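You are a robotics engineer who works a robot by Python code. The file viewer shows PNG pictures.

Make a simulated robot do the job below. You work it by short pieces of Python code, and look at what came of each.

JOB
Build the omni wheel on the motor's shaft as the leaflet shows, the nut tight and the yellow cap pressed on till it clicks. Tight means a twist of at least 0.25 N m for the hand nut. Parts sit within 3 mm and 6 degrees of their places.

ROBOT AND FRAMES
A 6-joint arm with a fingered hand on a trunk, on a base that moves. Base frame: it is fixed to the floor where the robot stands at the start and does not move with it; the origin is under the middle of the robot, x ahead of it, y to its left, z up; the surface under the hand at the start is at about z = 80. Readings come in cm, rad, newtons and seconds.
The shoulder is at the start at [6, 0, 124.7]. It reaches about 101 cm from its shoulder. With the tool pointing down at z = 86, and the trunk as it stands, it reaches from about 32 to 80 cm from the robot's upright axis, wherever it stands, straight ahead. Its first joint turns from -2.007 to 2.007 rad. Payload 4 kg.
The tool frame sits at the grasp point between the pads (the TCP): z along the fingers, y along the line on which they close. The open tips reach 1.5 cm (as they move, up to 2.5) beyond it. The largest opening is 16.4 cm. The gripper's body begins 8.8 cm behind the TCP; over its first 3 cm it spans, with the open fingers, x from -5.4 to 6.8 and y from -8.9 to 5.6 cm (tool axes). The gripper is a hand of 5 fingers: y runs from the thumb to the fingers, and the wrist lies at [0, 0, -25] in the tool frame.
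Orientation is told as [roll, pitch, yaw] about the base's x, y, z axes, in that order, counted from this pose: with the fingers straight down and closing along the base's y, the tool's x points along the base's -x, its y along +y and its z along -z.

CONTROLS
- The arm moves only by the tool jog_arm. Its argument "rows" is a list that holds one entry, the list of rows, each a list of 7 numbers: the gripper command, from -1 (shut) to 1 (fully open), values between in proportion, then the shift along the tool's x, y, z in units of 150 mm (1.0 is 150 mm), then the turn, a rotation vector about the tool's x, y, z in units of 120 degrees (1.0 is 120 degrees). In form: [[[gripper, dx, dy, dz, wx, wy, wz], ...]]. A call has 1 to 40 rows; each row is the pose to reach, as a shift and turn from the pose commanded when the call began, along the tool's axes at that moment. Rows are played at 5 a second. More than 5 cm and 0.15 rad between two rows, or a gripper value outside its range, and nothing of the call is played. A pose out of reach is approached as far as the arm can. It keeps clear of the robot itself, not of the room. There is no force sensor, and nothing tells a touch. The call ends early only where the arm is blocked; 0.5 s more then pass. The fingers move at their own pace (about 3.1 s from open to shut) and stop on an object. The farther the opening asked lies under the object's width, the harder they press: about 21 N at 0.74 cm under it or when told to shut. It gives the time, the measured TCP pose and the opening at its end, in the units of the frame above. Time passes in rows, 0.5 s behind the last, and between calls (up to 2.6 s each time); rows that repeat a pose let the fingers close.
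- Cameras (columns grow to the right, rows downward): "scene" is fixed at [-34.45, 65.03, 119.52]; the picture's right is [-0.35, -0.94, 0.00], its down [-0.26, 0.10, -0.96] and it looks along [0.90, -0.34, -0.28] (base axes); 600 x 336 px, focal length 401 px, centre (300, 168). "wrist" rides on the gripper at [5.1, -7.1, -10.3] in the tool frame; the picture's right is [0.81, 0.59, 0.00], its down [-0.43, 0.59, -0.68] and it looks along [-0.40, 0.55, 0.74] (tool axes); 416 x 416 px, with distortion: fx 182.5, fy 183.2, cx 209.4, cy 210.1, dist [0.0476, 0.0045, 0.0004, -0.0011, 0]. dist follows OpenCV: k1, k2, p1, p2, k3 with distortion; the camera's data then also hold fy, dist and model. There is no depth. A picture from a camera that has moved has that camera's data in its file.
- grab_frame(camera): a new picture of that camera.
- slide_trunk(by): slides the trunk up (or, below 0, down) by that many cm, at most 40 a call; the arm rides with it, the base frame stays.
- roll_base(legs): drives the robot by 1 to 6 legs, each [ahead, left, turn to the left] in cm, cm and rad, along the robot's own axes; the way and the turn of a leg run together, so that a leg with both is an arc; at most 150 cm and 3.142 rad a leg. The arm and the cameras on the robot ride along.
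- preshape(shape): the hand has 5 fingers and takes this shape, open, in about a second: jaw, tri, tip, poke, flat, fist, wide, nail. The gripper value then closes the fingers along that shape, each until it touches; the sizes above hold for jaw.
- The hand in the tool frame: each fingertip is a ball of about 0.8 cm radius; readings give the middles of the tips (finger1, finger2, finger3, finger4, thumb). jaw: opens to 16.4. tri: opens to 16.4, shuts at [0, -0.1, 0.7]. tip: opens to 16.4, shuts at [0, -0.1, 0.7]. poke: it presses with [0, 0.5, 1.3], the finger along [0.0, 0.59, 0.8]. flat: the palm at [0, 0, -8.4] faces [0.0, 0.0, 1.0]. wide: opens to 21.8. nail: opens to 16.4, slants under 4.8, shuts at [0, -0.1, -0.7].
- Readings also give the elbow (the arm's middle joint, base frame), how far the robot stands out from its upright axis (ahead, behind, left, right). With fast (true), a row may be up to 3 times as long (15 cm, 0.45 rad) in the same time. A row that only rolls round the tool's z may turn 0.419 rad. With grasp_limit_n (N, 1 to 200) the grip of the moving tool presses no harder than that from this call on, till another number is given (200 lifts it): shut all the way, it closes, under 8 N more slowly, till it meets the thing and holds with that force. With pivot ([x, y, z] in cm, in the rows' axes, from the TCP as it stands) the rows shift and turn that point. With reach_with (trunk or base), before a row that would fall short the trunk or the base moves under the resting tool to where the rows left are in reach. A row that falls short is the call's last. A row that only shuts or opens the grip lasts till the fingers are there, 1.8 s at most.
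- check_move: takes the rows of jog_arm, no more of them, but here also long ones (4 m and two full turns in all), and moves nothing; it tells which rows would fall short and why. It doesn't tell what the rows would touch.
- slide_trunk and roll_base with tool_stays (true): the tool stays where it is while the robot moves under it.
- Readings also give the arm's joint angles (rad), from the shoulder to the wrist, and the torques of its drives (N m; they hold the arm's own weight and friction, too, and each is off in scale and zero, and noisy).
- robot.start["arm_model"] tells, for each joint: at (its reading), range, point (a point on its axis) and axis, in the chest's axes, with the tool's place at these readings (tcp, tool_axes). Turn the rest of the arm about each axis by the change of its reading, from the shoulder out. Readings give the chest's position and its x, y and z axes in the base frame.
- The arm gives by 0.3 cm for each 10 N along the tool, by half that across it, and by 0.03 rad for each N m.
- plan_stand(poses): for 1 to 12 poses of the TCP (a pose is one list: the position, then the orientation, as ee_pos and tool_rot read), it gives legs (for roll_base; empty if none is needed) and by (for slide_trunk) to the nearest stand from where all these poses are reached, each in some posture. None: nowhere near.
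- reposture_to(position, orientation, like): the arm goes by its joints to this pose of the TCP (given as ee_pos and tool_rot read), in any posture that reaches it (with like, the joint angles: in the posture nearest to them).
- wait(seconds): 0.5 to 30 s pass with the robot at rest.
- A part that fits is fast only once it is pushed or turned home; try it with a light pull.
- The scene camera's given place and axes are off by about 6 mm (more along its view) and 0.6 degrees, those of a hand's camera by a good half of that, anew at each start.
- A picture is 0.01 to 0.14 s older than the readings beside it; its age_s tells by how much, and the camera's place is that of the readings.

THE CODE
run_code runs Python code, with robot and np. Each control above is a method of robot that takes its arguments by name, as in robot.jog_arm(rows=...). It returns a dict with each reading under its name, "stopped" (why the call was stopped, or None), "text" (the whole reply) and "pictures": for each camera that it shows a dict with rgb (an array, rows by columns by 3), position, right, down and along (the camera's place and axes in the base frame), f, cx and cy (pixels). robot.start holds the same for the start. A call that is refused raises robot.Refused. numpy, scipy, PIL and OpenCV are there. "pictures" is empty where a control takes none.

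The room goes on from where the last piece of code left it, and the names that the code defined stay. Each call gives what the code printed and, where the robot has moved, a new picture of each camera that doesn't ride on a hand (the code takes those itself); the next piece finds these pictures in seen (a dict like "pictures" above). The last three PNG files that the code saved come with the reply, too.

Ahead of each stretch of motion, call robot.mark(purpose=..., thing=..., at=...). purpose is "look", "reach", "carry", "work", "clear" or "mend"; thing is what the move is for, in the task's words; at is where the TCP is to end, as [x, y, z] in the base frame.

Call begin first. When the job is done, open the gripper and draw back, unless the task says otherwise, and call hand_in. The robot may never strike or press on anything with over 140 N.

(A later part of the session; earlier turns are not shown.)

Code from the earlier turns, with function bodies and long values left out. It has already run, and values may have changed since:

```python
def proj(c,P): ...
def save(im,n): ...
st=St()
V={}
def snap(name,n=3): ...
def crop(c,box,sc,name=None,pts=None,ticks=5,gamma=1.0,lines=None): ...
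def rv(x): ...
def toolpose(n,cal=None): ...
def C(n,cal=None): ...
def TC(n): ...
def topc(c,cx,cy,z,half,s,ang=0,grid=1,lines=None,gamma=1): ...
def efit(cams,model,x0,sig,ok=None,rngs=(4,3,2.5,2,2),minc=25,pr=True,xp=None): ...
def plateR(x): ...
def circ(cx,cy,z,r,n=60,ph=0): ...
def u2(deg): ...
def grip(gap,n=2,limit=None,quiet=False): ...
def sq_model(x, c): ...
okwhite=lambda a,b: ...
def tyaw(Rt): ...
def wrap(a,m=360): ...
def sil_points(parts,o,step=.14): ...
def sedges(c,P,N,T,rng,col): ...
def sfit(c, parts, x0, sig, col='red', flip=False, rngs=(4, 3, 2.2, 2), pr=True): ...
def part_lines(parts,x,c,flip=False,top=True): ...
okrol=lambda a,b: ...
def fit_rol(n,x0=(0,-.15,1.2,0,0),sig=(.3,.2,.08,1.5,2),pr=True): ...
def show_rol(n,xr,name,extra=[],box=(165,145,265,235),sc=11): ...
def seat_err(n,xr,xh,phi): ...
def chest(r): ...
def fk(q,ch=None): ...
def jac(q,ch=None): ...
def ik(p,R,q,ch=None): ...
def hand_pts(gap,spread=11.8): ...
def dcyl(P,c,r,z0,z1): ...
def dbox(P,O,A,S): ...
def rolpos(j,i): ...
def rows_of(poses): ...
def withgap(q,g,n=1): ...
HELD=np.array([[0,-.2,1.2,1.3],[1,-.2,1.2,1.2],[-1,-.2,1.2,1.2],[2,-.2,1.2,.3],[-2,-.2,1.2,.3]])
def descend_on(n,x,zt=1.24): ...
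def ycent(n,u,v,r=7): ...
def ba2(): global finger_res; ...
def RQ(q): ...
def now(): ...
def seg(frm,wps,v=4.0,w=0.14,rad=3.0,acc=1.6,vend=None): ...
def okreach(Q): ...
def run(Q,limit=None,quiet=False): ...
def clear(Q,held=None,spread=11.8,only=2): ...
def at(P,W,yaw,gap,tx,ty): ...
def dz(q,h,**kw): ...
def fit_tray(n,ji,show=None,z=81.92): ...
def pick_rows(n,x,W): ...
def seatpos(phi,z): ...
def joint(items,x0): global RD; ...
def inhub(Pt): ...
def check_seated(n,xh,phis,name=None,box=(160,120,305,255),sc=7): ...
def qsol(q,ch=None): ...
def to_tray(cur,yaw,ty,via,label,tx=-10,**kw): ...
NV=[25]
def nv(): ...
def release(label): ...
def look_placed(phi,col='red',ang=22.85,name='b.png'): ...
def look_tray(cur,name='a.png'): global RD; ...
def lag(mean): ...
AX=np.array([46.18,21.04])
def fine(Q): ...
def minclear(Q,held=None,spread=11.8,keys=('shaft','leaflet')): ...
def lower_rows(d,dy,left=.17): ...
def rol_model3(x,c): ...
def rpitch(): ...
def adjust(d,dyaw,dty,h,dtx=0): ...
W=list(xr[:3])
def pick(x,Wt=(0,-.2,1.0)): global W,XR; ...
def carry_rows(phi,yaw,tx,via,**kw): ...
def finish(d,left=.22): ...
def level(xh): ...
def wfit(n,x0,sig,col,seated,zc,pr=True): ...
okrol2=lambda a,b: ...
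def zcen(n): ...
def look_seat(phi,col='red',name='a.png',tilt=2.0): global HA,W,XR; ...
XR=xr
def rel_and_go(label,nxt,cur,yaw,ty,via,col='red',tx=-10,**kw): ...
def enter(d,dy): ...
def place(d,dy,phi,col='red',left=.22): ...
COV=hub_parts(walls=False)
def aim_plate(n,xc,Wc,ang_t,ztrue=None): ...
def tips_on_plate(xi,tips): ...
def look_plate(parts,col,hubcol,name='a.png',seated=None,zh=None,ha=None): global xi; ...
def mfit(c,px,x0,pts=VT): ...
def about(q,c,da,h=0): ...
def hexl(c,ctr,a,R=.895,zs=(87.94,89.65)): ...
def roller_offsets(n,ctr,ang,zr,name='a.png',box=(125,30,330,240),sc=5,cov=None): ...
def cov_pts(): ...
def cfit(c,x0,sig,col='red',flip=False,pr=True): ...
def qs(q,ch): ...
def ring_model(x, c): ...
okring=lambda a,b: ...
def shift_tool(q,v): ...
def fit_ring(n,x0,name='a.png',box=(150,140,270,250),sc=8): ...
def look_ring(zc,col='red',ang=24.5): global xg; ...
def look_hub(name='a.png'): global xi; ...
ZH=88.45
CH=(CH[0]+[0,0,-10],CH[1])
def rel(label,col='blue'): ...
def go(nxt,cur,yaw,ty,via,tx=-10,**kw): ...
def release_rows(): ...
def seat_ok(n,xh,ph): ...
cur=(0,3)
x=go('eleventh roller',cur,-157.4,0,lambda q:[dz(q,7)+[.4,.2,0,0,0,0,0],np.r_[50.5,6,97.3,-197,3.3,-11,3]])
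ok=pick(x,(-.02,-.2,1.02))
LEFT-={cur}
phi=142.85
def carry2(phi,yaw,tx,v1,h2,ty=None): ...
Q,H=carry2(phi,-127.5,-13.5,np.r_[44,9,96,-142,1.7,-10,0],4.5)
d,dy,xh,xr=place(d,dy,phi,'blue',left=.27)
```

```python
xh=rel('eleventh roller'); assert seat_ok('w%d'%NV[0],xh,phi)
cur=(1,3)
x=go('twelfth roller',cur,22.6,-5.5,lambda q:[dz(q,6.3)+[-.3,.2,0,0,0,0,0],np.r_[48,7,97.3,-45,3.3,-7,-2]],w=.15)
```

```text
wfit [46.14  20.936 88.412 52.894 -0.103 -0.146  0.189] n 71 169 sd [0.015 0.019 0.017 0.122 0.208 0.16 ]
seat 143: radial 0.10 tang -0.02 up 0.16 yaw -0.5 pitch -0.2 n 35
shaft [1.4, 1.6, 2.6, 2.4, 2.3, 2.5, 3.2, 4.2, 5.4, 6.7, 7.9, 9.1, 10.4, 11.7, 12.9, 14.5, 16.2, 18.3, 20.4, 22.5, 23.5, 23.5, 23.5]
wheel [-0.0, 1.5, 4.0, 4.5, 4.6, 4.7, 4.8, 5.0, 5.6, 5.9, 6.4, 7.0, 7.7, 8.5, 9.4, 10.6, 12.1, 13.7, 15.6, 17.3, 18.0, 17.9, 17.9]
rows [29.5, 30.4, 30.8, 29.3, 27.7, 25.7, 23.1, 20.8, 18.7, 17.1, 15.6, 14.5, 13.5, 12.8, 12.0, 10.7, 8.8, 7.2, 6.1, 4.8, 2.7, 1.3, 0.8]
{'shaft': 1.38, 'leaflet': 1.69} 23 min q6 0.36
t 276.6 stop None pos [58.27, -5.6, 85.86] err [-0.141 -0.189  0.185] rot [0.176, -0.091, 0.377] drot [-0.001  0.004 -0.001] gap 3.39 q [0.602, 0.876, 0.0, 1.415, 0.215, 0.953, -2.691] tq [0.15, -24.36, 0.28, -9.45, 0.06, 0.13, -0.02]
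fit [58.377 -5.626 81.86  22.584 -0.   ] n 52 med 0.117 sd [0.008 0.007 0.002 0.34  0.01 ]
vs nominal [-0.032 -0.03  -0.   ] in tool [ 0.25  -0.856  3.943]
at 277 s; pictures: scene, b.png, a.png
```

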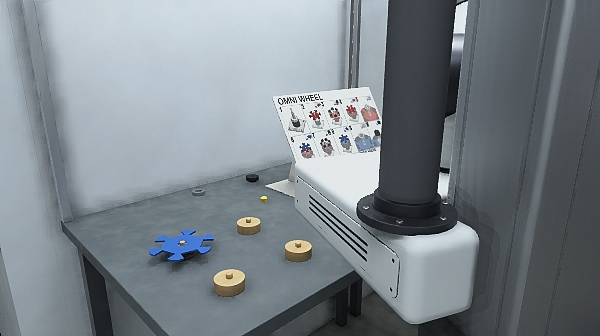

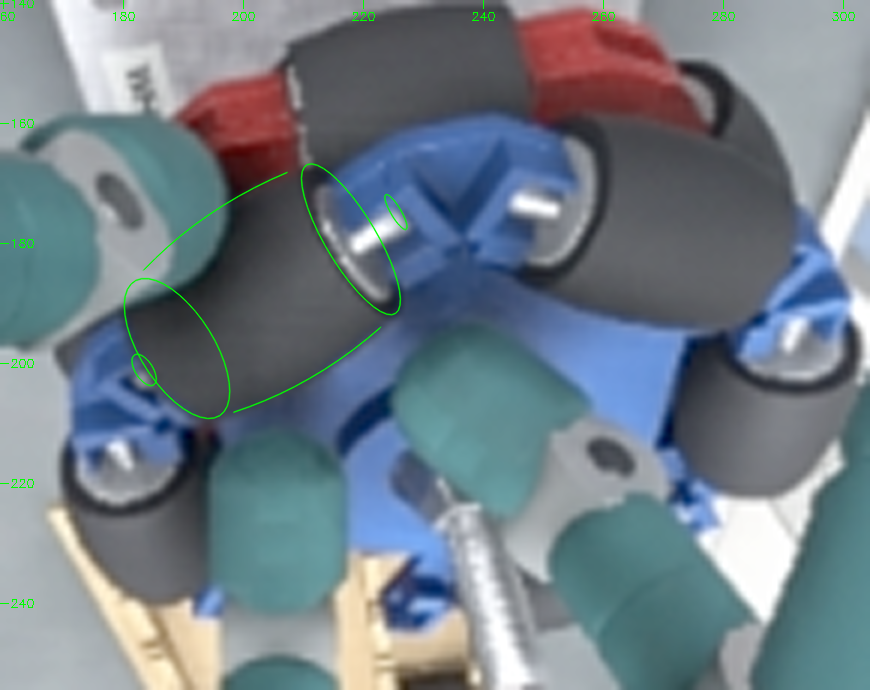

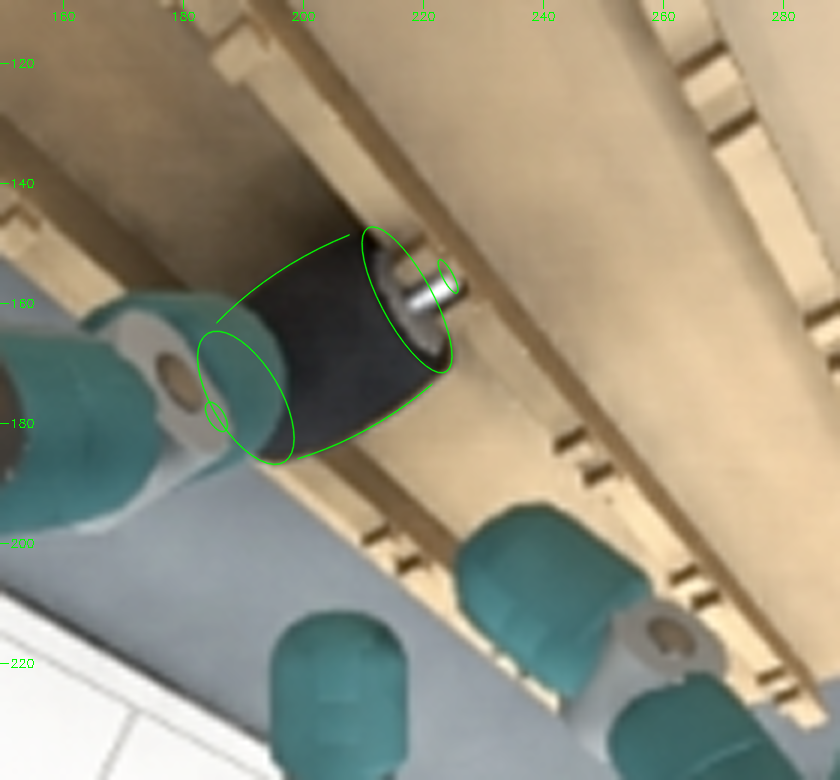

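```python
ok=pick(x,(-.12,-.2,1.06)); print(ok,XR); show_rol('w%d'%NV[0],np.r_[XR],'c.png')
assert ok
LEFT-={cur}; phi=262.85
Q,H=carry2(phi,-6.5,-15.5,np.r_[50,5,94,6,1.7,-12,-5.5],3.3)
robot.mark(purpose='carry',thing='twelfth roller',at=list(dz(H,-1.7)[:3]))
r=run(Q)
d,dy,xh,xr=look_seat(phi,'blue')
```

```text
target [ 58.375  -5.577  82.7    22.623   3.3   -10.     -5.5  ]
t 279.3 stop None pos [58.25, -5.58, 82.87] err [-0.125 -0.003  0.17 ] rot [0.175, -0.09, 0.371] drot [-0.002  0.004 -0.007] gap 2.68 q [0.604, 0.934, 0.0, 1.398, 0.216, 0.916, -2.698] tq [-0.95, -24.26, 0.12, -9.93, 0.31, 0.01, -0.05]
fit [-0.059 -0.234  0.955  0.409 -4.327] n 37 med 0.084 sd [0.044 0.047 0.065 0.59  0.739]
True [-0.059 -0.274  1.005  0.409 -4.327]
0 {'shaft': 1.31, 'leaflet': 0.93} 16 min q6 0.62 max elbow 2.27
t 283.3 stop None pos [45.41, 15.9, 91.79] err [-0.069 -0.197  0.208] rot [0.272, -0.095, -0.139] drot [-0.    -0.003  0.   ] gap 2.67 q [0.408, 0.288, 0.0, 2.271, 0.506, 0.627, -2.272] tq [0.43, -13.72, 0.13, -7.97, 0.17, 0.15, -0.06]
wfit [46.097 21.148 88.389 53.274 -0.497 -0.029  0.013] n 35 160 sd [0.014 0.029 0.022 0.202 0.273 0.206]
fit [-0.085 -0.239  1.007  1.396 -5.691] n 24 med 0.109 sd [0.033 0.037 0.044 0.675 1.087]
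to go [ 0.021 -0.059 -2.018] radial 0.056 tangential 0.028 dyaw 0.89 pitch 0.51
at 283 s; pictures: scene, c.png, a.png
```

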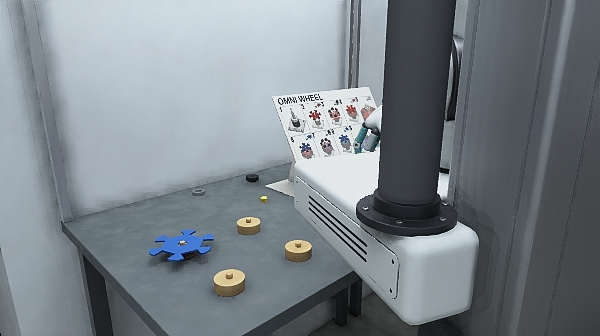

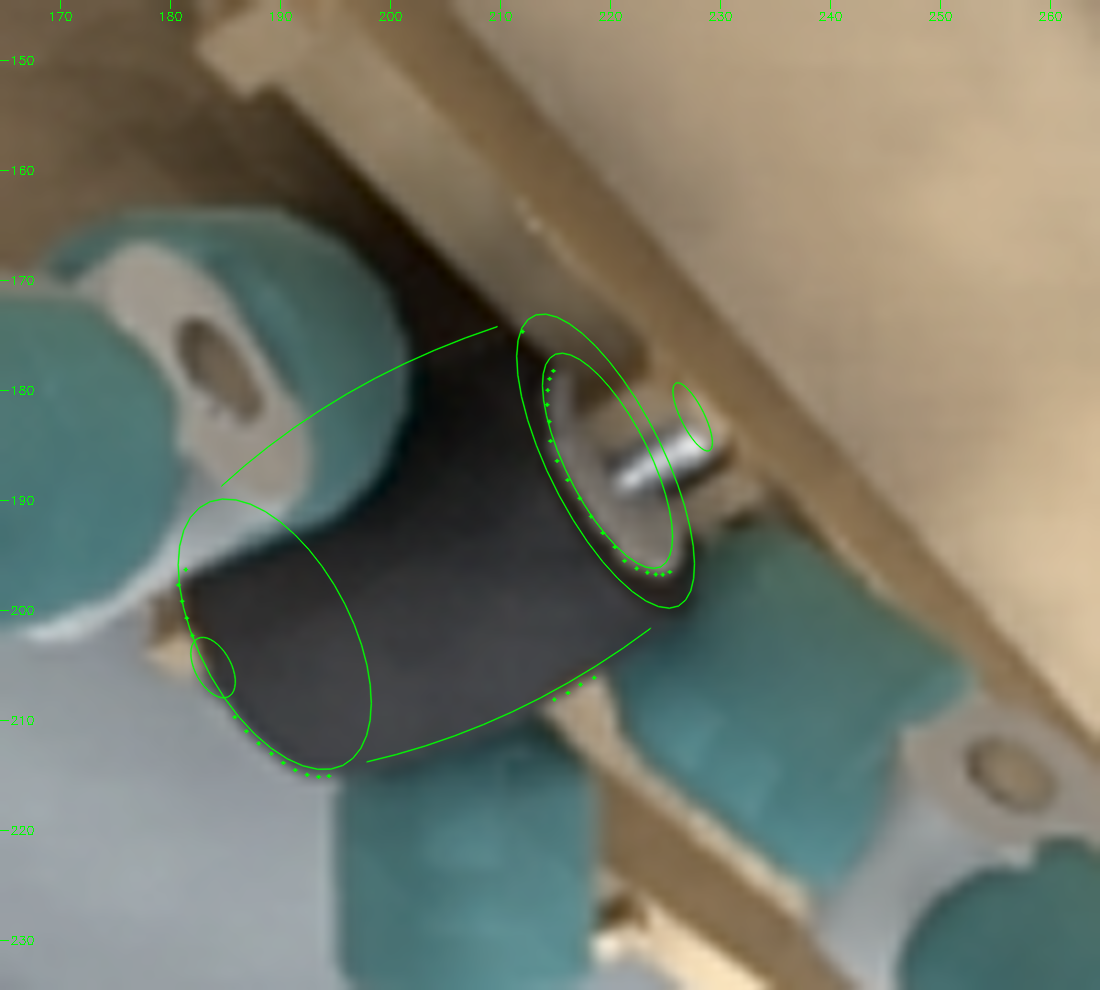

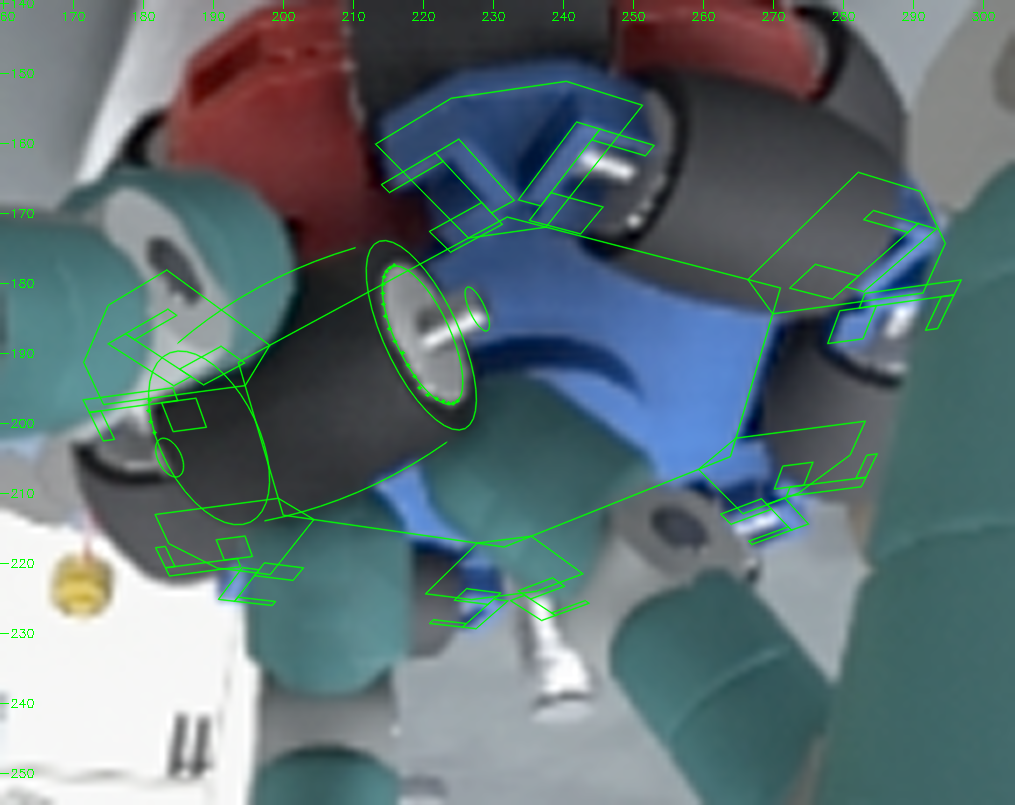

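```python
d,dy,xh,xr=place(d,dy,phi,'blue',left=.27)
```

```text
t 284.6 stop None pos [45.43, 15.94, 90.78] err [-0.054 -0.138  0.116] rot [0.272, -0.092, -0.13] drot [0.    0.    0.001] gap 2.45 q [0.407, 0.316, 0.0, 2.265, 0.518, 0.611, -2.297] tq [0.69, -14.14, 0.13, -8.17, 0.12, 0.21, -0.08]
wfit [46.096 21.027 88.343 53.055 -0.424  0.209  0.068] n 23 166 sd [0.025 0.037 0.029 0.218 0.249 0.229]
fit [ 0.063 -0.291  0.829 -2.064 -5.07 ] n 31 med 0.121 sd [0.044 0.041 0.08  0.702 0.849]
to go [ 0.087 -0.001 -1.181] radial -0.009 tangential 0.086 dyaw -2.88 pitch -0.89
t 285.7 stop None pos [45.44, 15.99, 89.93] err [-0.088 -0.088  0.178] rot [0.274, -0.096, -0.128] drot [ 0.002 -0.004  0.003] gap 2.53 q [0.407, 0.339, 0.0, 2.267, 0.536, 0.59, -2.316] tq [-0.38, -14.21, 0.12, -7.55, 0.19, 0.19, -0.07]
wfit [46.172 21.18  88.48  53.421 -0.352 -0.279 -0.022] n 22 165 sd [0.024 0.029 0.02  0.251 0.264 0.19 ]
fit [ 0.046 -0.37   0.864  0.213 -4.809] n 33 med 0.115 sd [0.038 0.041 0.051 0.552 0.897]
to go [ 0.186  0.177 -0.328] radial -0.197 tangential 0.165 dyaw -0.40 pitch -0.64
at 286 s; pictures: scene, b.png, a.png
```

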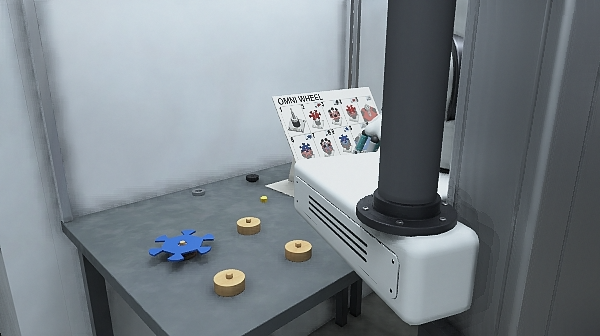

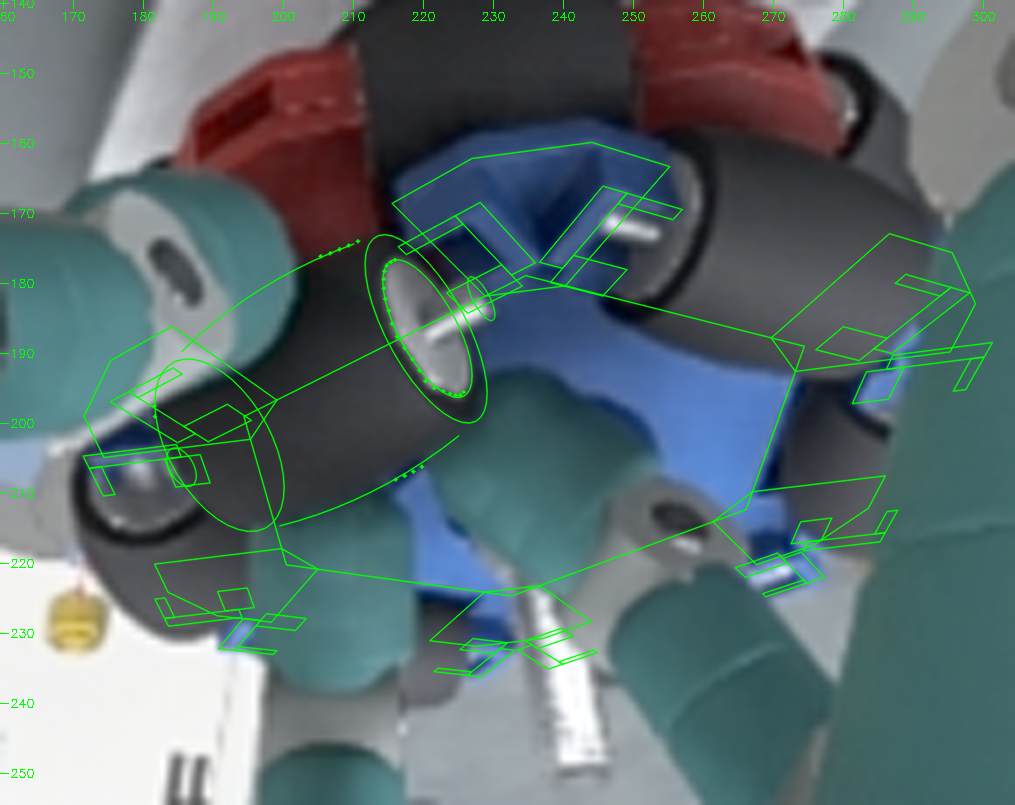

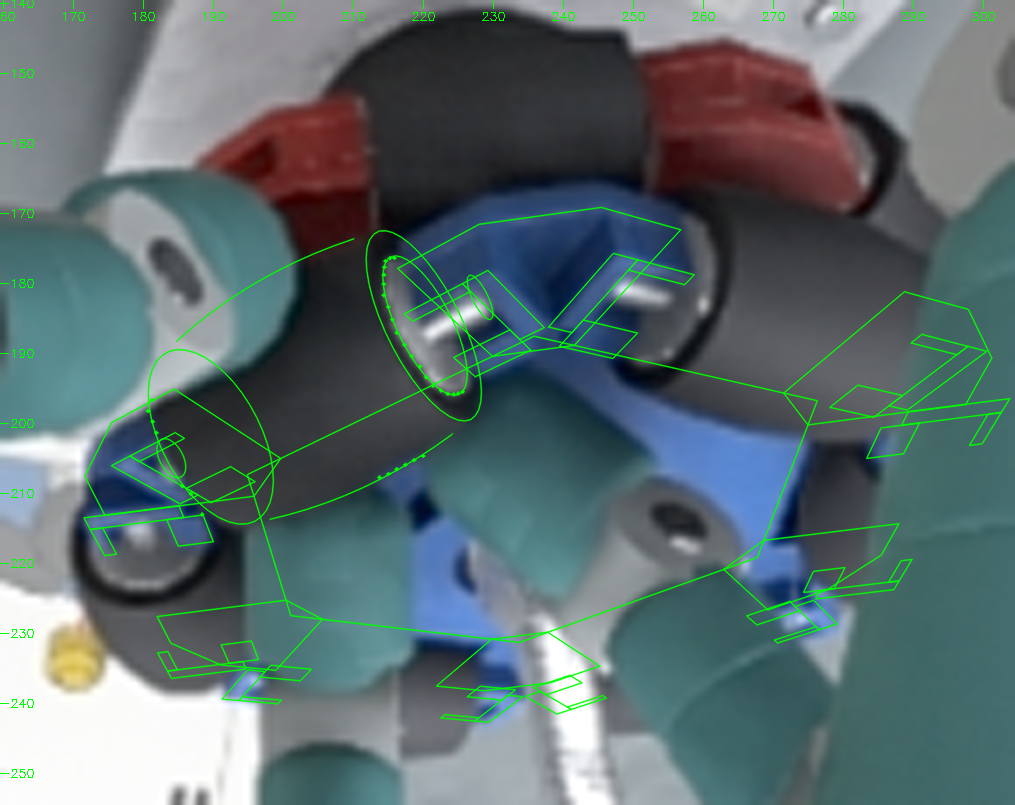

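```python
xh=rel('twelfth roller'); print(seat_ok('w%d'%NV[0],xh,phi))
c=C('w%d'%NV[0])
# blue cover from the earlier picture over the blue hub
for k in list(V)[::-1]:
    if k[0]=='w' and abs(V[k]['ee'][1]-48.15)<.1 and V[k]['ee'][2]>99: nb=k; break
xbc=sfit(C(nb),COV,[40.3,60.85,82.3,10,0,0],[.6,.6,.05,30,.5,.5],col='blue',rngs=(8,6,4,3,2))
best=None
for a0 in range(0,60,6):
    x_=sfit(C(nb),COV,[40.3,60.85,82.3,a0,0,0],[.6,.6,.05,10,.5,.5],col='blue',rngs=(5,4,3,2),pr=False); e=np.sum(np.linalg.norm(sfit.m-sfit.p,axis=1)<1)
    if best is None or e>best[0]: best=(e,x_)
xbc=best[1]; print(best)
crop(C(nb),(250,0,416,170),5,'a.png',ticks=20,lines=part_lines(COV,xbc,C(nb)))
```

```text
wfit [46.168 21.084 88.379 53.689 -0.254  0.164  0.056] n 46 186 sd [0.014 0.024 0.019 0.202 0.195 0.183]
seat 264: radial -0.02 tang 0.01 up 0.04 yaw -1.8 pitch 0.7 n 47
True
sfit [40.213 60.874 82.289  0.025  0.074  0.109 -0.186] n 19 med 0.154 sd [0.018 0.042 0.05  0.688 0.462 0.443]
(np.int64(91), array([40.324, 60.896, 82.373, 42.999,  0.208,  1.181,  0.093]))
at 287 s; pictures: scene, b.png, a.png
```

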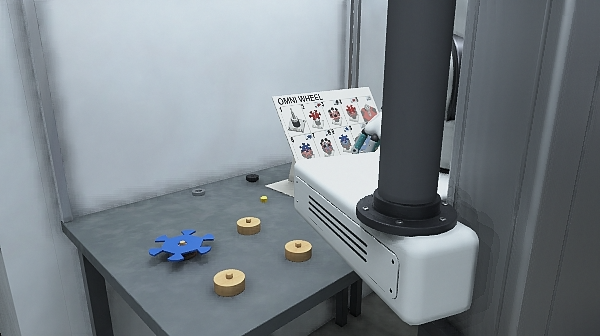

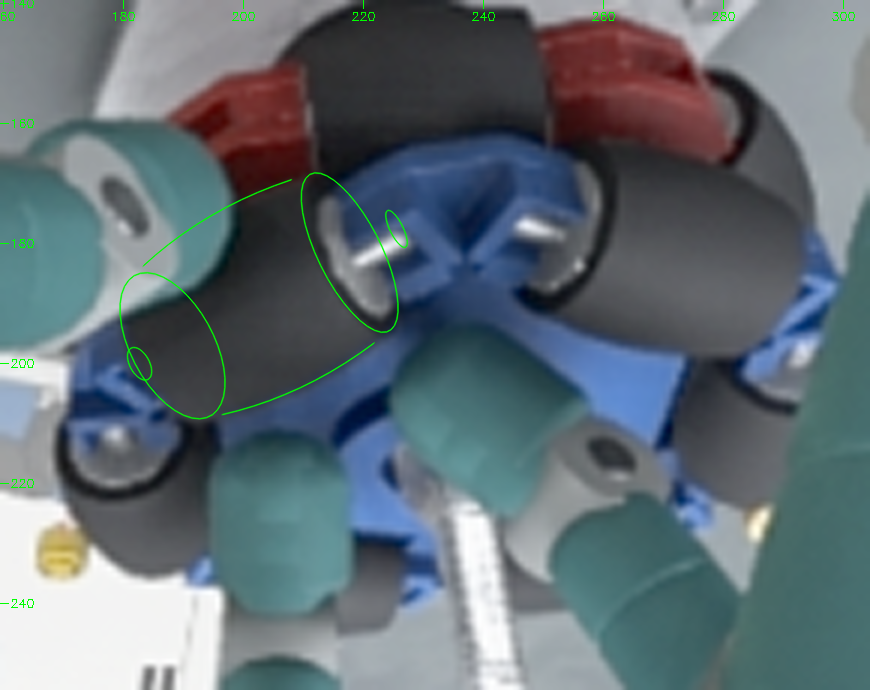

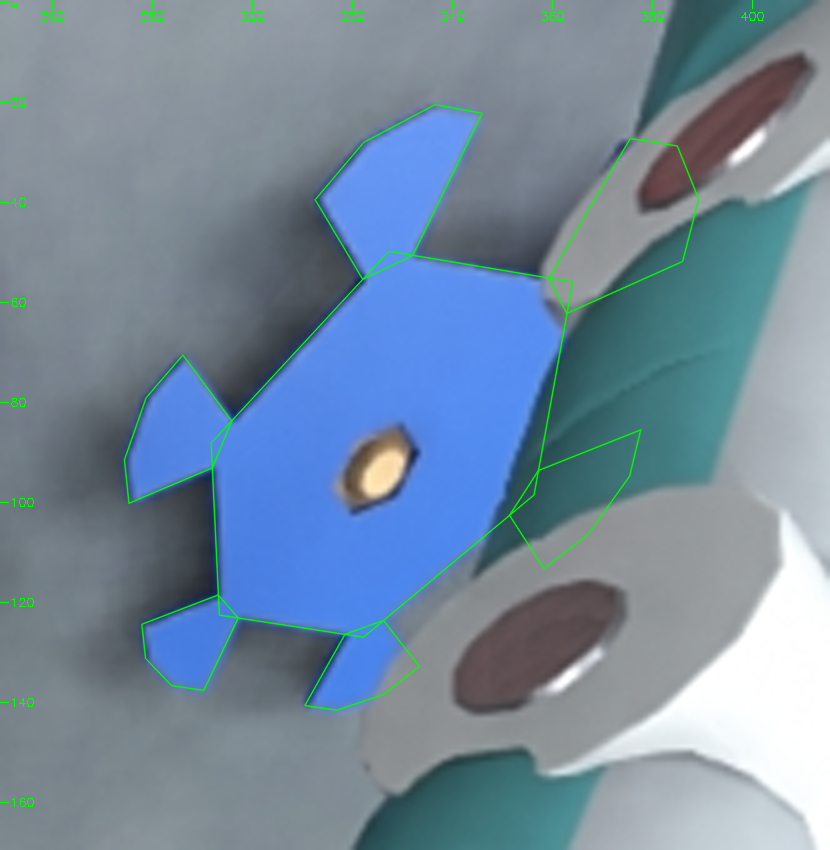

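```python
poly=[]
for k in range(6):
    a=30+60*k; poly+=[5.76*u2(a)-1.59*u2(a+90),3.72*u2(a)-1.59*u2(a+90),3.72*u2(a)+1.59*u2(a+90),5.76*u2(a)+1.59*u2(a+90),6.32*u2(a+30)]
poly=np.array(poly); E0,E1=poly,np.roll(poly,-1,0)
def pdist(p):
    d=E1-E0; t=np.clip(np.sum((p-E0)*d,1)/np.sum(d*d,1),0,1); return np.linalg.norm(p-E0-t[:,None]*d,axis=1).min()
def contacts(cx,cy,a):
    R2=rv([0,0,-np.radians(a)])[:2,:2]; out=[]
    for al in (270,54,126):
        for rho in np.arange(8.5,2,-.02):
            p=R2@(rho*u2(al)+[0,-.14]-[cx,cy])
            if pdist(p)<.57: break
        an=wrap(np.degrees(np.arctan2(p[1],p[0]))-30,60); rr=np.linalg.norm(p); out.append((round(rho,2),round(rr*np.sin(np.radians(an)),2)))
    p=R2@(9.3*u2(-18)+[0,-.14]-[cx,cy]); an=wrap(np.degrees(np.arctan2(p[1],p[0]))-30,60); rr=np.linalg.norm(p)
    return out,(round(rr*np.cos(np.radians(an)),2),round(rr*np.sin(np.radians(an)),2))
for cx,cy,a in ((1.22,-.54,12),(1.5,-.62,12),(1.7,-.69,12),(1.7,-.69,10),(1.7,-.69,11),(1.9,-.75,12),(2.12,-.83,12)): print(cx,cy,a,contacts(cx,cy,a))
```

```text
1.22 -0.54 12 ([(np.float64(6.94), np.float64(-2.55)), (np.float64(6.94), np.float64(2.56)), (np.float64(5.8), np.float64(-3.41))], (np.float64(8.02), np.float64(0.0)))
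1.5 -0.62 12 ([(np.float64(7.04), np.float64(-2.83)), (np.float64(7.06), np.float64(2.83)), (np.float64(5.5), np.float64(-3.23))], (np.float64(7.73), np.float64(-0.01)))
1.7 -0.69 12 ([(np.float64(7.12), np.float64(-3.03)), (np.float64(7.12), np.float64(3.03)), (np.float64(5.28), np.float64(-3.1))], (np.float64(7.51), np.float64(-0.0)))
1.7 -0.69 10 ([(np.float64(7.06), np.float64(-2.8)), (np.float64(7.18), np.float64(3.25)), (np.float64(5.2), np.float64(-2.84))], (np.float64(7.51), np.float64(0.26)))
1.7 -0.69 11 ([(np.float64(7.08), np.float64(-2.91)), (np.float64(7.16), np.float64(3.14)), (np.float64(5.24), np.float64(-2.97))], (np.float64(7.51), np.float64(0.13)))
1.9 -0.75 12 ([(np.float64(7.18), np.float64(-3.22)), (np.float64(7.2), np.float64(3.22)), (np.float64(5.04), np.float64(-2.96))], (np.float64(7.3), np.float64(-0.01)))
2.12 -0.83 12 ([(np.float64(7.24), np.float64(-3.44)), (np.float64(7.24), np.float64(3.44)), (np.float64(4.8), np.float64(-2.82))], (np.float64(7.07), np.float64(0.0)))
at 287 s; pictures: none, as the robot has not moved
```

```python
WC=np.array([1.6,-.65,.42]); q=now()
G=at([40.3,60.9,82.35],WC,-5,14.2,0,0)
Q=seg(q,[dz(q,6.8)+[0,-.3,0,0,0,0,0],np.r_[44.5,33,97.5,-6,14.2,-3,-1],dz(G,7.5),dz(G,3.0)],rad=[2.2,7,3.5],acc=1.3,vend=1)
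for a in Q: a[4]=3.3 if (a[2]<96 and a[1]<22) else 14.2
print(len(Q),minclear(Q)); clear(Q,only=1.5)
assert minclear(Q)['shaft']>.8
robot.mark(purpose='reach',thing='blue cover',at=list(G[:3]))
r=run(Q)
n=nv(); snap(n); c=C(n)
xb=sfit(c,COV,xbc,[.5,.5,.3,5,2,2],col='blue')
crop(c,(110,40,340,260),4,'a.png',ticks=20,gamma=.7,lines=part_lines(COV,xb,c))
save(topc(c,xb[0],xb[1],xb[2],2,150,ang=xb[3],gamma=.7),'c.png')
```

```text
18 {'shaft': 1.17, 'leaflet': 7.91}
shaft [1.2, 1.4, 4.7, 6.6, 3.8, 2.0, 2.9, 5.6, 8.8, 12.2, 15.8, 19.4, 23.1, 26.9, 29.9, 30.7, 30.7, 30.7]
wheel [-0.2, 1.0, 5.9, 4.3, 4.2, 4.7, 4.9, 4.7, 5.6, 7.9, 11.0, 14.3, 17.8, 21.4, 24.3, 25.1, 25.1, 25.1]
t 291.4 stop None pos [42.11, 61.5, 85.8] err [ 0.059 -0.108  0.03 ] rot [-0.005, 0.0, -0.083] drot [-0.005  0.     0.004] gap 14.18 q [-0.791, 0.627, 0.0, 1.876, -0.003, 0.641, -0.693] tq [0.37, -20.06, 0.16, -8.22, -0.09, 0.02, -0.04]
sfit [40.19  60.876 82.462 42.749 -0.152  0.032 -0.055] n 277 med 0.106 sd [0.004 0.004 0.008 0.047 0.093 0.093]
at 291 s; pictures: scene, a.png, c.png
```

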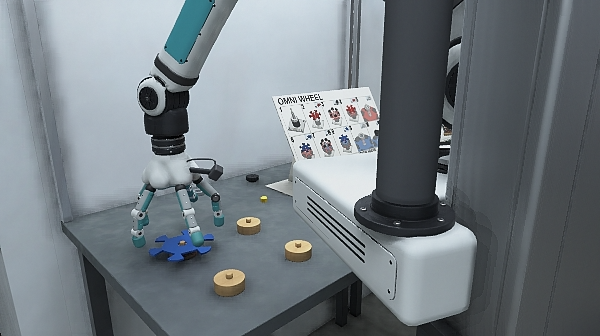

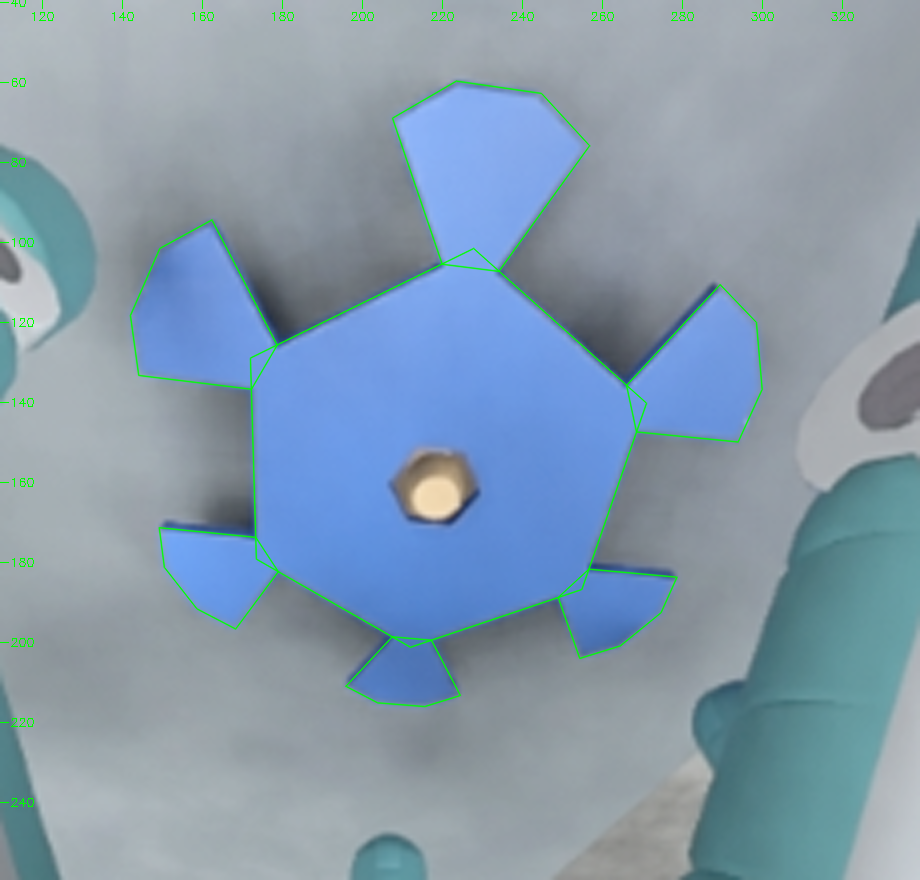

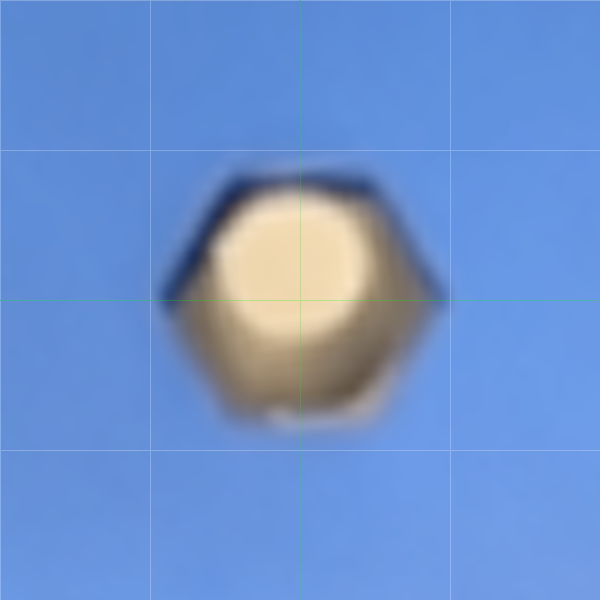

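```python
G=aim_plate(n,xb,WC,12); G[:2]+=.5*lag((-.05,-.15,0))[:2]; G[2]-=.03; print(G,now()); h=now()[2]-G[2]
Q=np.array([dz(G,.85*h),dz(G,.55*h),dz(G,.25*h,gap=13.9),dz(G,.05*h,gap=13.6),dz(G,0,gap=13.4),dz(G,0,gap=8.2),dz(G,0,gap=8.2)])
r=run(Q,limit=10); print(r['fingertips'])
n=nv(); snap(n)
xi=sfit(TC(n),COV,[*WC,12,0,0],[1,1,1,5,3,3],col='blue',flip=True); tips_on_plate(xi,r['fingertips'])
crop(TC(n),(100,40,350,280),4,'a.png',ticks=20,gamma=.7,lines=part_lines(COV,xi,TC(n),flip=True))
```

```text
[41.87  61.436 82.735 -5.547 14.2    0.     0.   ] [42.051 61.608 85.77  -5.    14.2    0.     0.   ]
t 293.5 stop None pos [41.77, 61.43, 82.86] err [-0.1   -0.006  0.125] rot [-0.005, 0.0, -0.094] drot [-0.005  0.     0.003] gap 12.22 q [-0.791, 0.684, 0.0, 1.874, -0.005, 0.585, -0.682] tq [0.27, -20.16, 0.22, -7.85, -0.11, 0.14, -0.01]
[[11.11, -3.61, -0.95], [4.44, 6.12, 0.67], [-3.19, 4.35, 0.63], [-11.34, -3.63, -1.08], [0.03, -7.53, 0.61]]
sfit [ 1.658 -0.676  0.468 11.647 -0.283 -0.062 -0.137] n 284 med 0.102 sd [0.002 0.003 0.006 0.034 0.063 0.071]
0 r 9.94 off arm -29.7 deg; notch radial 9.94 tang 0.06
1 r 7.21 off arm -4.3 deg; notch radial 6.50 tang 3.13
2 r 6.88 off arm 3.1 deg; notch radial 6.14 tang -3.11
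3 r 13.36 off arm 1.7 deg; notch radial 11.77 tang -6.33
4 r 7.18 off arm 5.2 deg; notch radial 6.52 tang -3.01
at 293 s; pictures: scene, a.png
```

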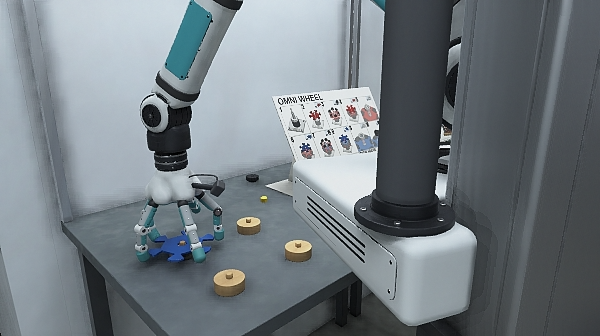

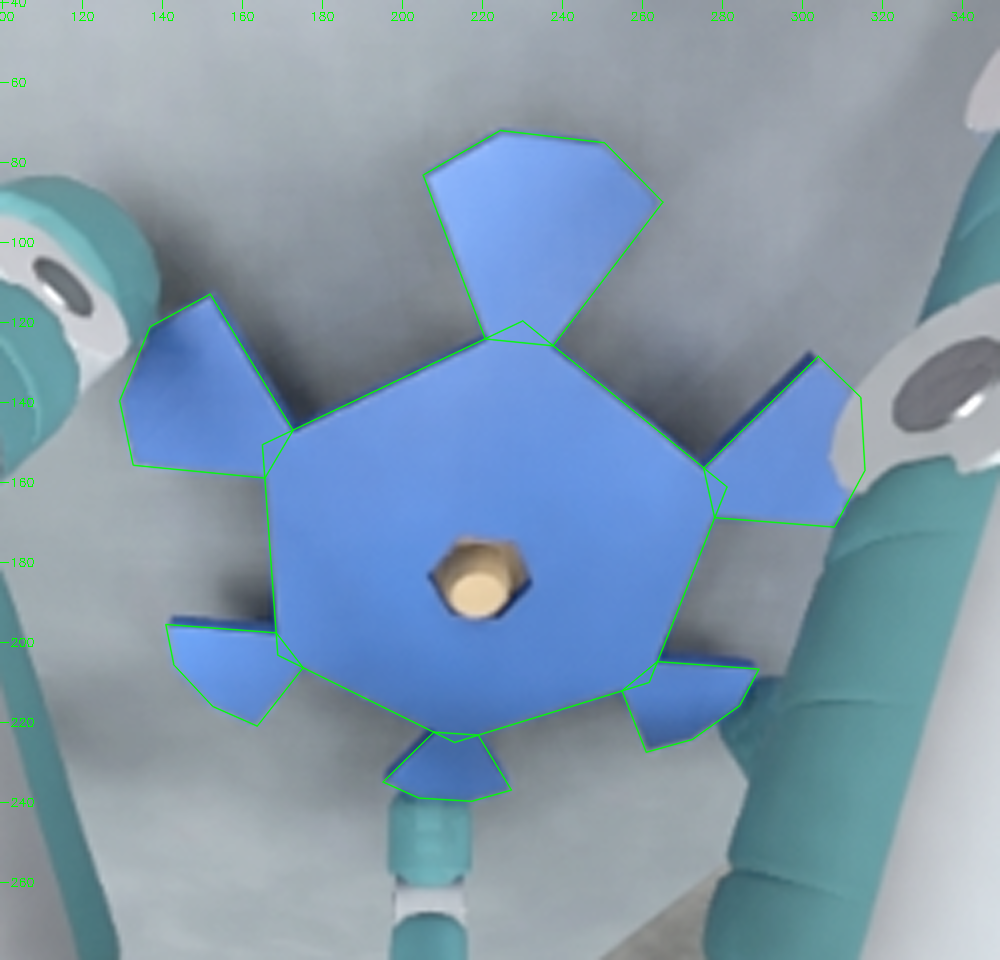

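```python
g_=robot.grab_frame(camera='wrist'); print({k:v for k,v in g_.items() if k not in('pictures',)})
n=nv(); snap(n)
xi=sfit(TC(n),COV,xi,[1,1,1,5,3,3],col='blue',flip=True)
crop(TC(n),(100,40,350,280),4,'a.png',ticks=20,gamma=.7,lines=part_lines(COV,xi,TC(n),flip=True))
```

```text
{'stopped': None, 'text': 'taken', 'taken': ''}
sfit [ 1.658 -0.676  0.468 11.65  -0.29  -0.069 -0.14 ] n 281 med 0.097 sd [0.002 0.003 0.006 0.034 0.063 0.072]
at 293 s; pictures: a.png
```

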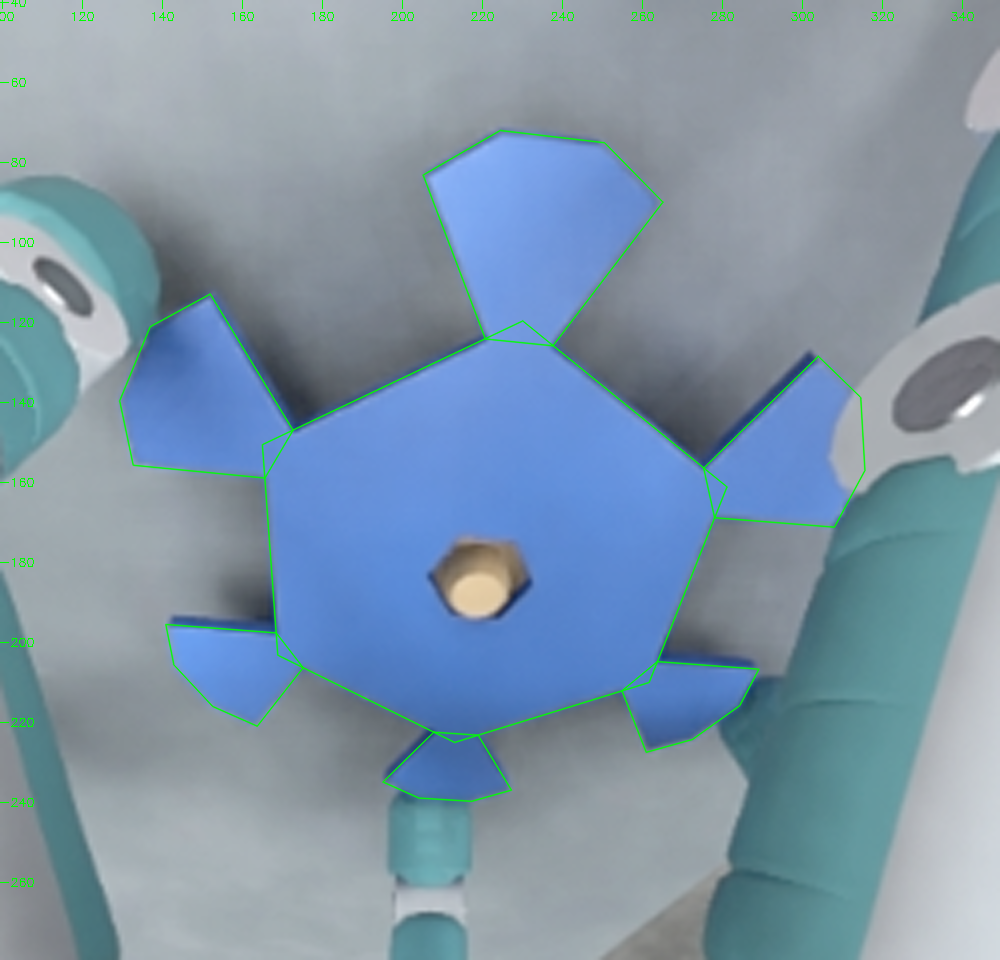

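```python
r=grip(8.2,2); print(r['fingertips'])
n=nv(); snap(n)
xi=sfit(TC(n),COV,xi,[1,1,1,5,3,3],col='blue',flip=True); tips_on_plate(xi,r['fingertips'])
crop(TC(n),(100,40,350,280),4,'a.png',ticks=20,gamma=.7,lines=part_lines(COV,xi,TC(n),flip=True))
```

```text
t 294.3 stop None pos [41.81, 61.44, 82.86] err [-0.06   0.004  0.125] rot [-0.005, 0.0, -0.094] drot [-0.005  0.     0.003] gap 11.28 q [-0.792, 0.684, 0.0, 1.873, -0.005, 0.585, -0.682] tq [-0.39, -20.18, 0.21, -7.09, 0.07, 0.33, 0.0]
[[10.15, -3.22, -0.12], [4.15, 5.87, 0.6], [-3.12, 4.23, 0.73], [-10.05, -3.22, -0.06], [0.02, -7.13, 0.7]]
sfit [ 1.815 -0.587  0.446 12.842 -0.569  0.118 -0.156] n 244 med 0.105 sd [0.003 0.004 0.006 0.038 0.065 0.081]
0 r 8.78 off arm 28.8 deg; notch radial 8.78 tang -0.19
1 r 6.73 off arm -3.1 deg; notch radial 6.01 tang 3.04
2 r 6.80 off arm 3.7 deg; notch radial 6.09 tang -3.01
3 r 12.18 off arm 0.3 deg; notch radial 10.59 tang -6.03
4 r 6.92 off arm 2.1 deg; notch radial 6.12 tang -3.24
at 294 s; pictures: scene, a.png
```

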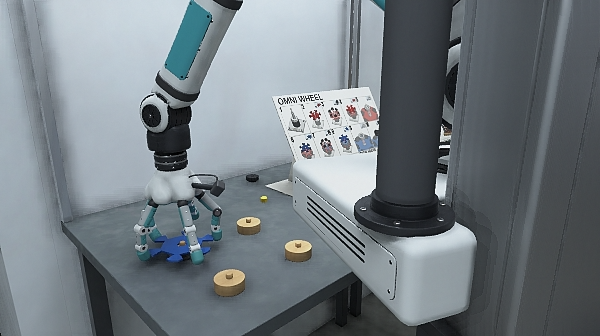

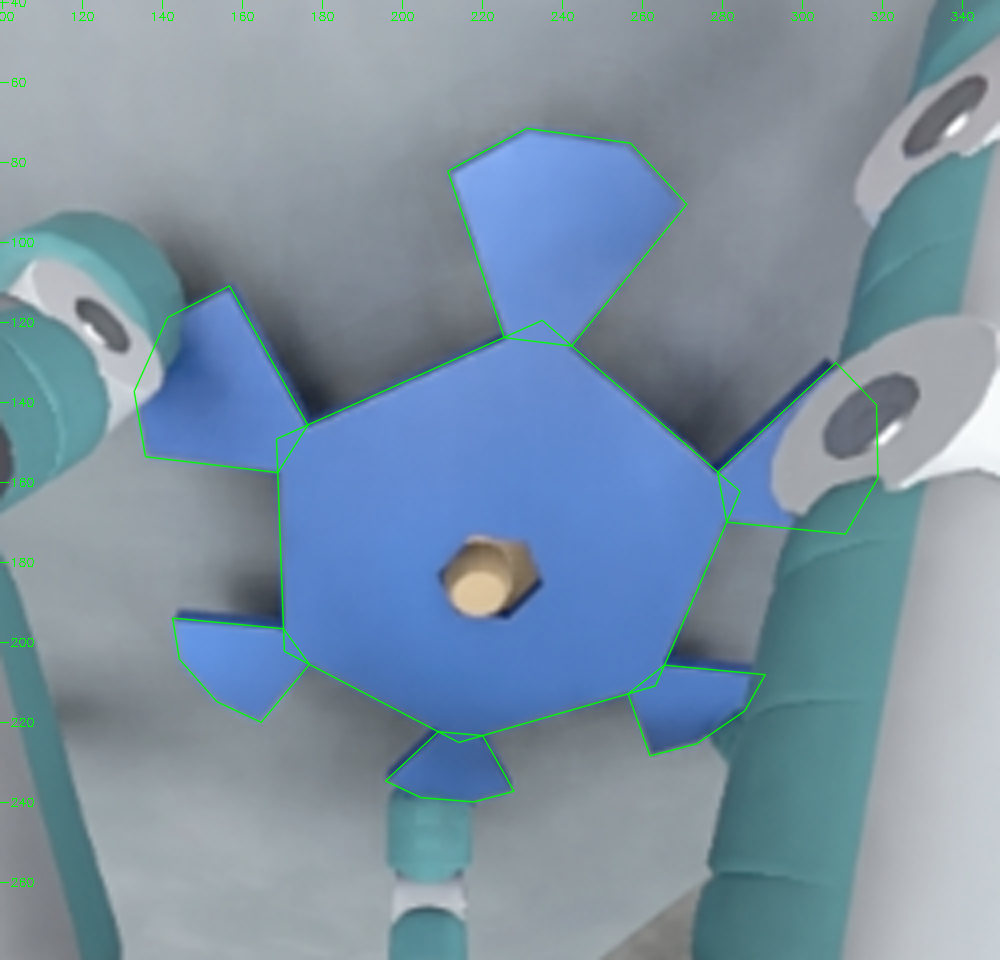

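```python
q=shift_tool(now(),[-.14,-.08,0]); H=at([AX[0],AX[1]+.05,94.15],xi[:3],5.8,8.2,0,0); print(H)
robot.mark(purpose='carry',thing='blue cover',at=list(dz(H,-4.4)[:3]))
Q=seg(q,[dz(q,6),np.r_[46,39.5,95.8,2,8.2,0,0],dz(H,1.5)+[0,2.5,0,0,0,0,0],H],rad=[2.5,6,1.6],v=3.6,acc=.8,vend=.7); Q=np.r_[Q,Q[-1:]]
PH=np.array([[*(xi[:2]+rr*u2(a)),.6,.2] for a in range(0,360,15) for rr in (2.2,3.2,4.2,5.2,6.2)])
print(len(Q),minclear(Q,PH,10.3)); assert minclear(Q,PH,10.3)['shaft']>.6
r=run(Q); print(r['fingertips'])
def look_cov(name='a.png',rol=True):
    global xi
    n=nv(); snap(n); c=C(n)
    xi=cfit(TC(n),xi,[1,1,1,5,3,3],col='blue',flip=True)
    xm=efit([c],sq_model,[*AX,80.68,22.85,5.45],[.3,.3,.03,.3,.001],okwhite)
    p,Rt=toolpose(n); P=p+Rt@xi[:3]; ang=(tyaw(Rt)-xi[3])%60; Rc=Rt@plateR(xi)@np.diag([1,-1,-1])
    print('plate',P,'angle %.2f'%ang,'tilt',np.degrees(Rc[:2,2]),'to motor',xm[:2]-P[:2],'motor angle %.2f'%xm[3],'over hub %.2f'%(P[2]-zcen(n)))
    if rol: roller_offsets(n,xm[:2],ang,zcen(n)+.38,name='b.png',box=(110,40,340,260),sc=4)
    crop(TC(n),(100,40,350,280),4,name,ticks=20,gamma=.7,lines=part_lines(COV,xi,TC(n),flip=True)+[proj(c,circ(*xm[:2],93.2,.48))])
    return n,P,ang,xm
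n,P,ang,xm=look_cov()
```

```text
[48.026 22.057 94.596  5.8    8.2    0.     0.   ]
19 {'shaft': 0.98, 'leaflet': 5.16}
t 298.4 stop None pos [47.97, 21.83, 94.73] err [-0.056 -0.227  0.134] rot [0.001, 0.0, 0.096] drot [ 0.001  0.    -0.005] gap 12.08 q [0.079, 0.253, 0.0, 2.178, 0.0, 0.709, -1.745] tq [0.16, -14.6, 0.23, -8.76, -0.23, -0.02, 0.0]
[[8.9, -2.98, 0.45], [4.22, 5.96, 0.74], [-3.07, 4.31, 0.59], [-8.91, -2.9, 0.48], [0.01, -7.08, 0.74]]
cfit [ 1.883 -0.572  0.439 12.887  0.043  0.162 -0.466] n 95 med 0.16 sd [0.008 0.009 0.016 0.101 0.143 0.201]
fit [46.121 21.018 80.68  22.77   5.45 ] n 15 med 0.051 sd [0.029 0.015 0.03  0.283 0.001]
plate [46.085 21.118 94.307] angle 52.70 tilt [0.152 0.046] to motor [ 0.036 -0.1  ] motor angle 22.77 over hub 5.85
seat 83: radial -0.21 tang -0.05 up -0.00 yaw -5.4 pitch 0.0 n 10
seat 143: radial -0.32 tang 0.38 up -0.00 yaw 1.9 pitch 0.1 n 7
seat 203: radial -0.00 tang 0.13 up 0.03 yaw 0.5 pitch -0.1 n 41
seat 263: radial 0.04 tang -0.00 up 1.04 yaw 1.0 pitch -0.5 n 42
seat 323: radial -0.03 tang 0.06 up -0.00 yaw 0.5 pitch 0.0 n 11
seat 383: radial -0.00 tang 0.15 up 0.00 yaw 2.0 pitch 0.0 n 0
at 298 s; pictures: scene, b.png, a.png
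```

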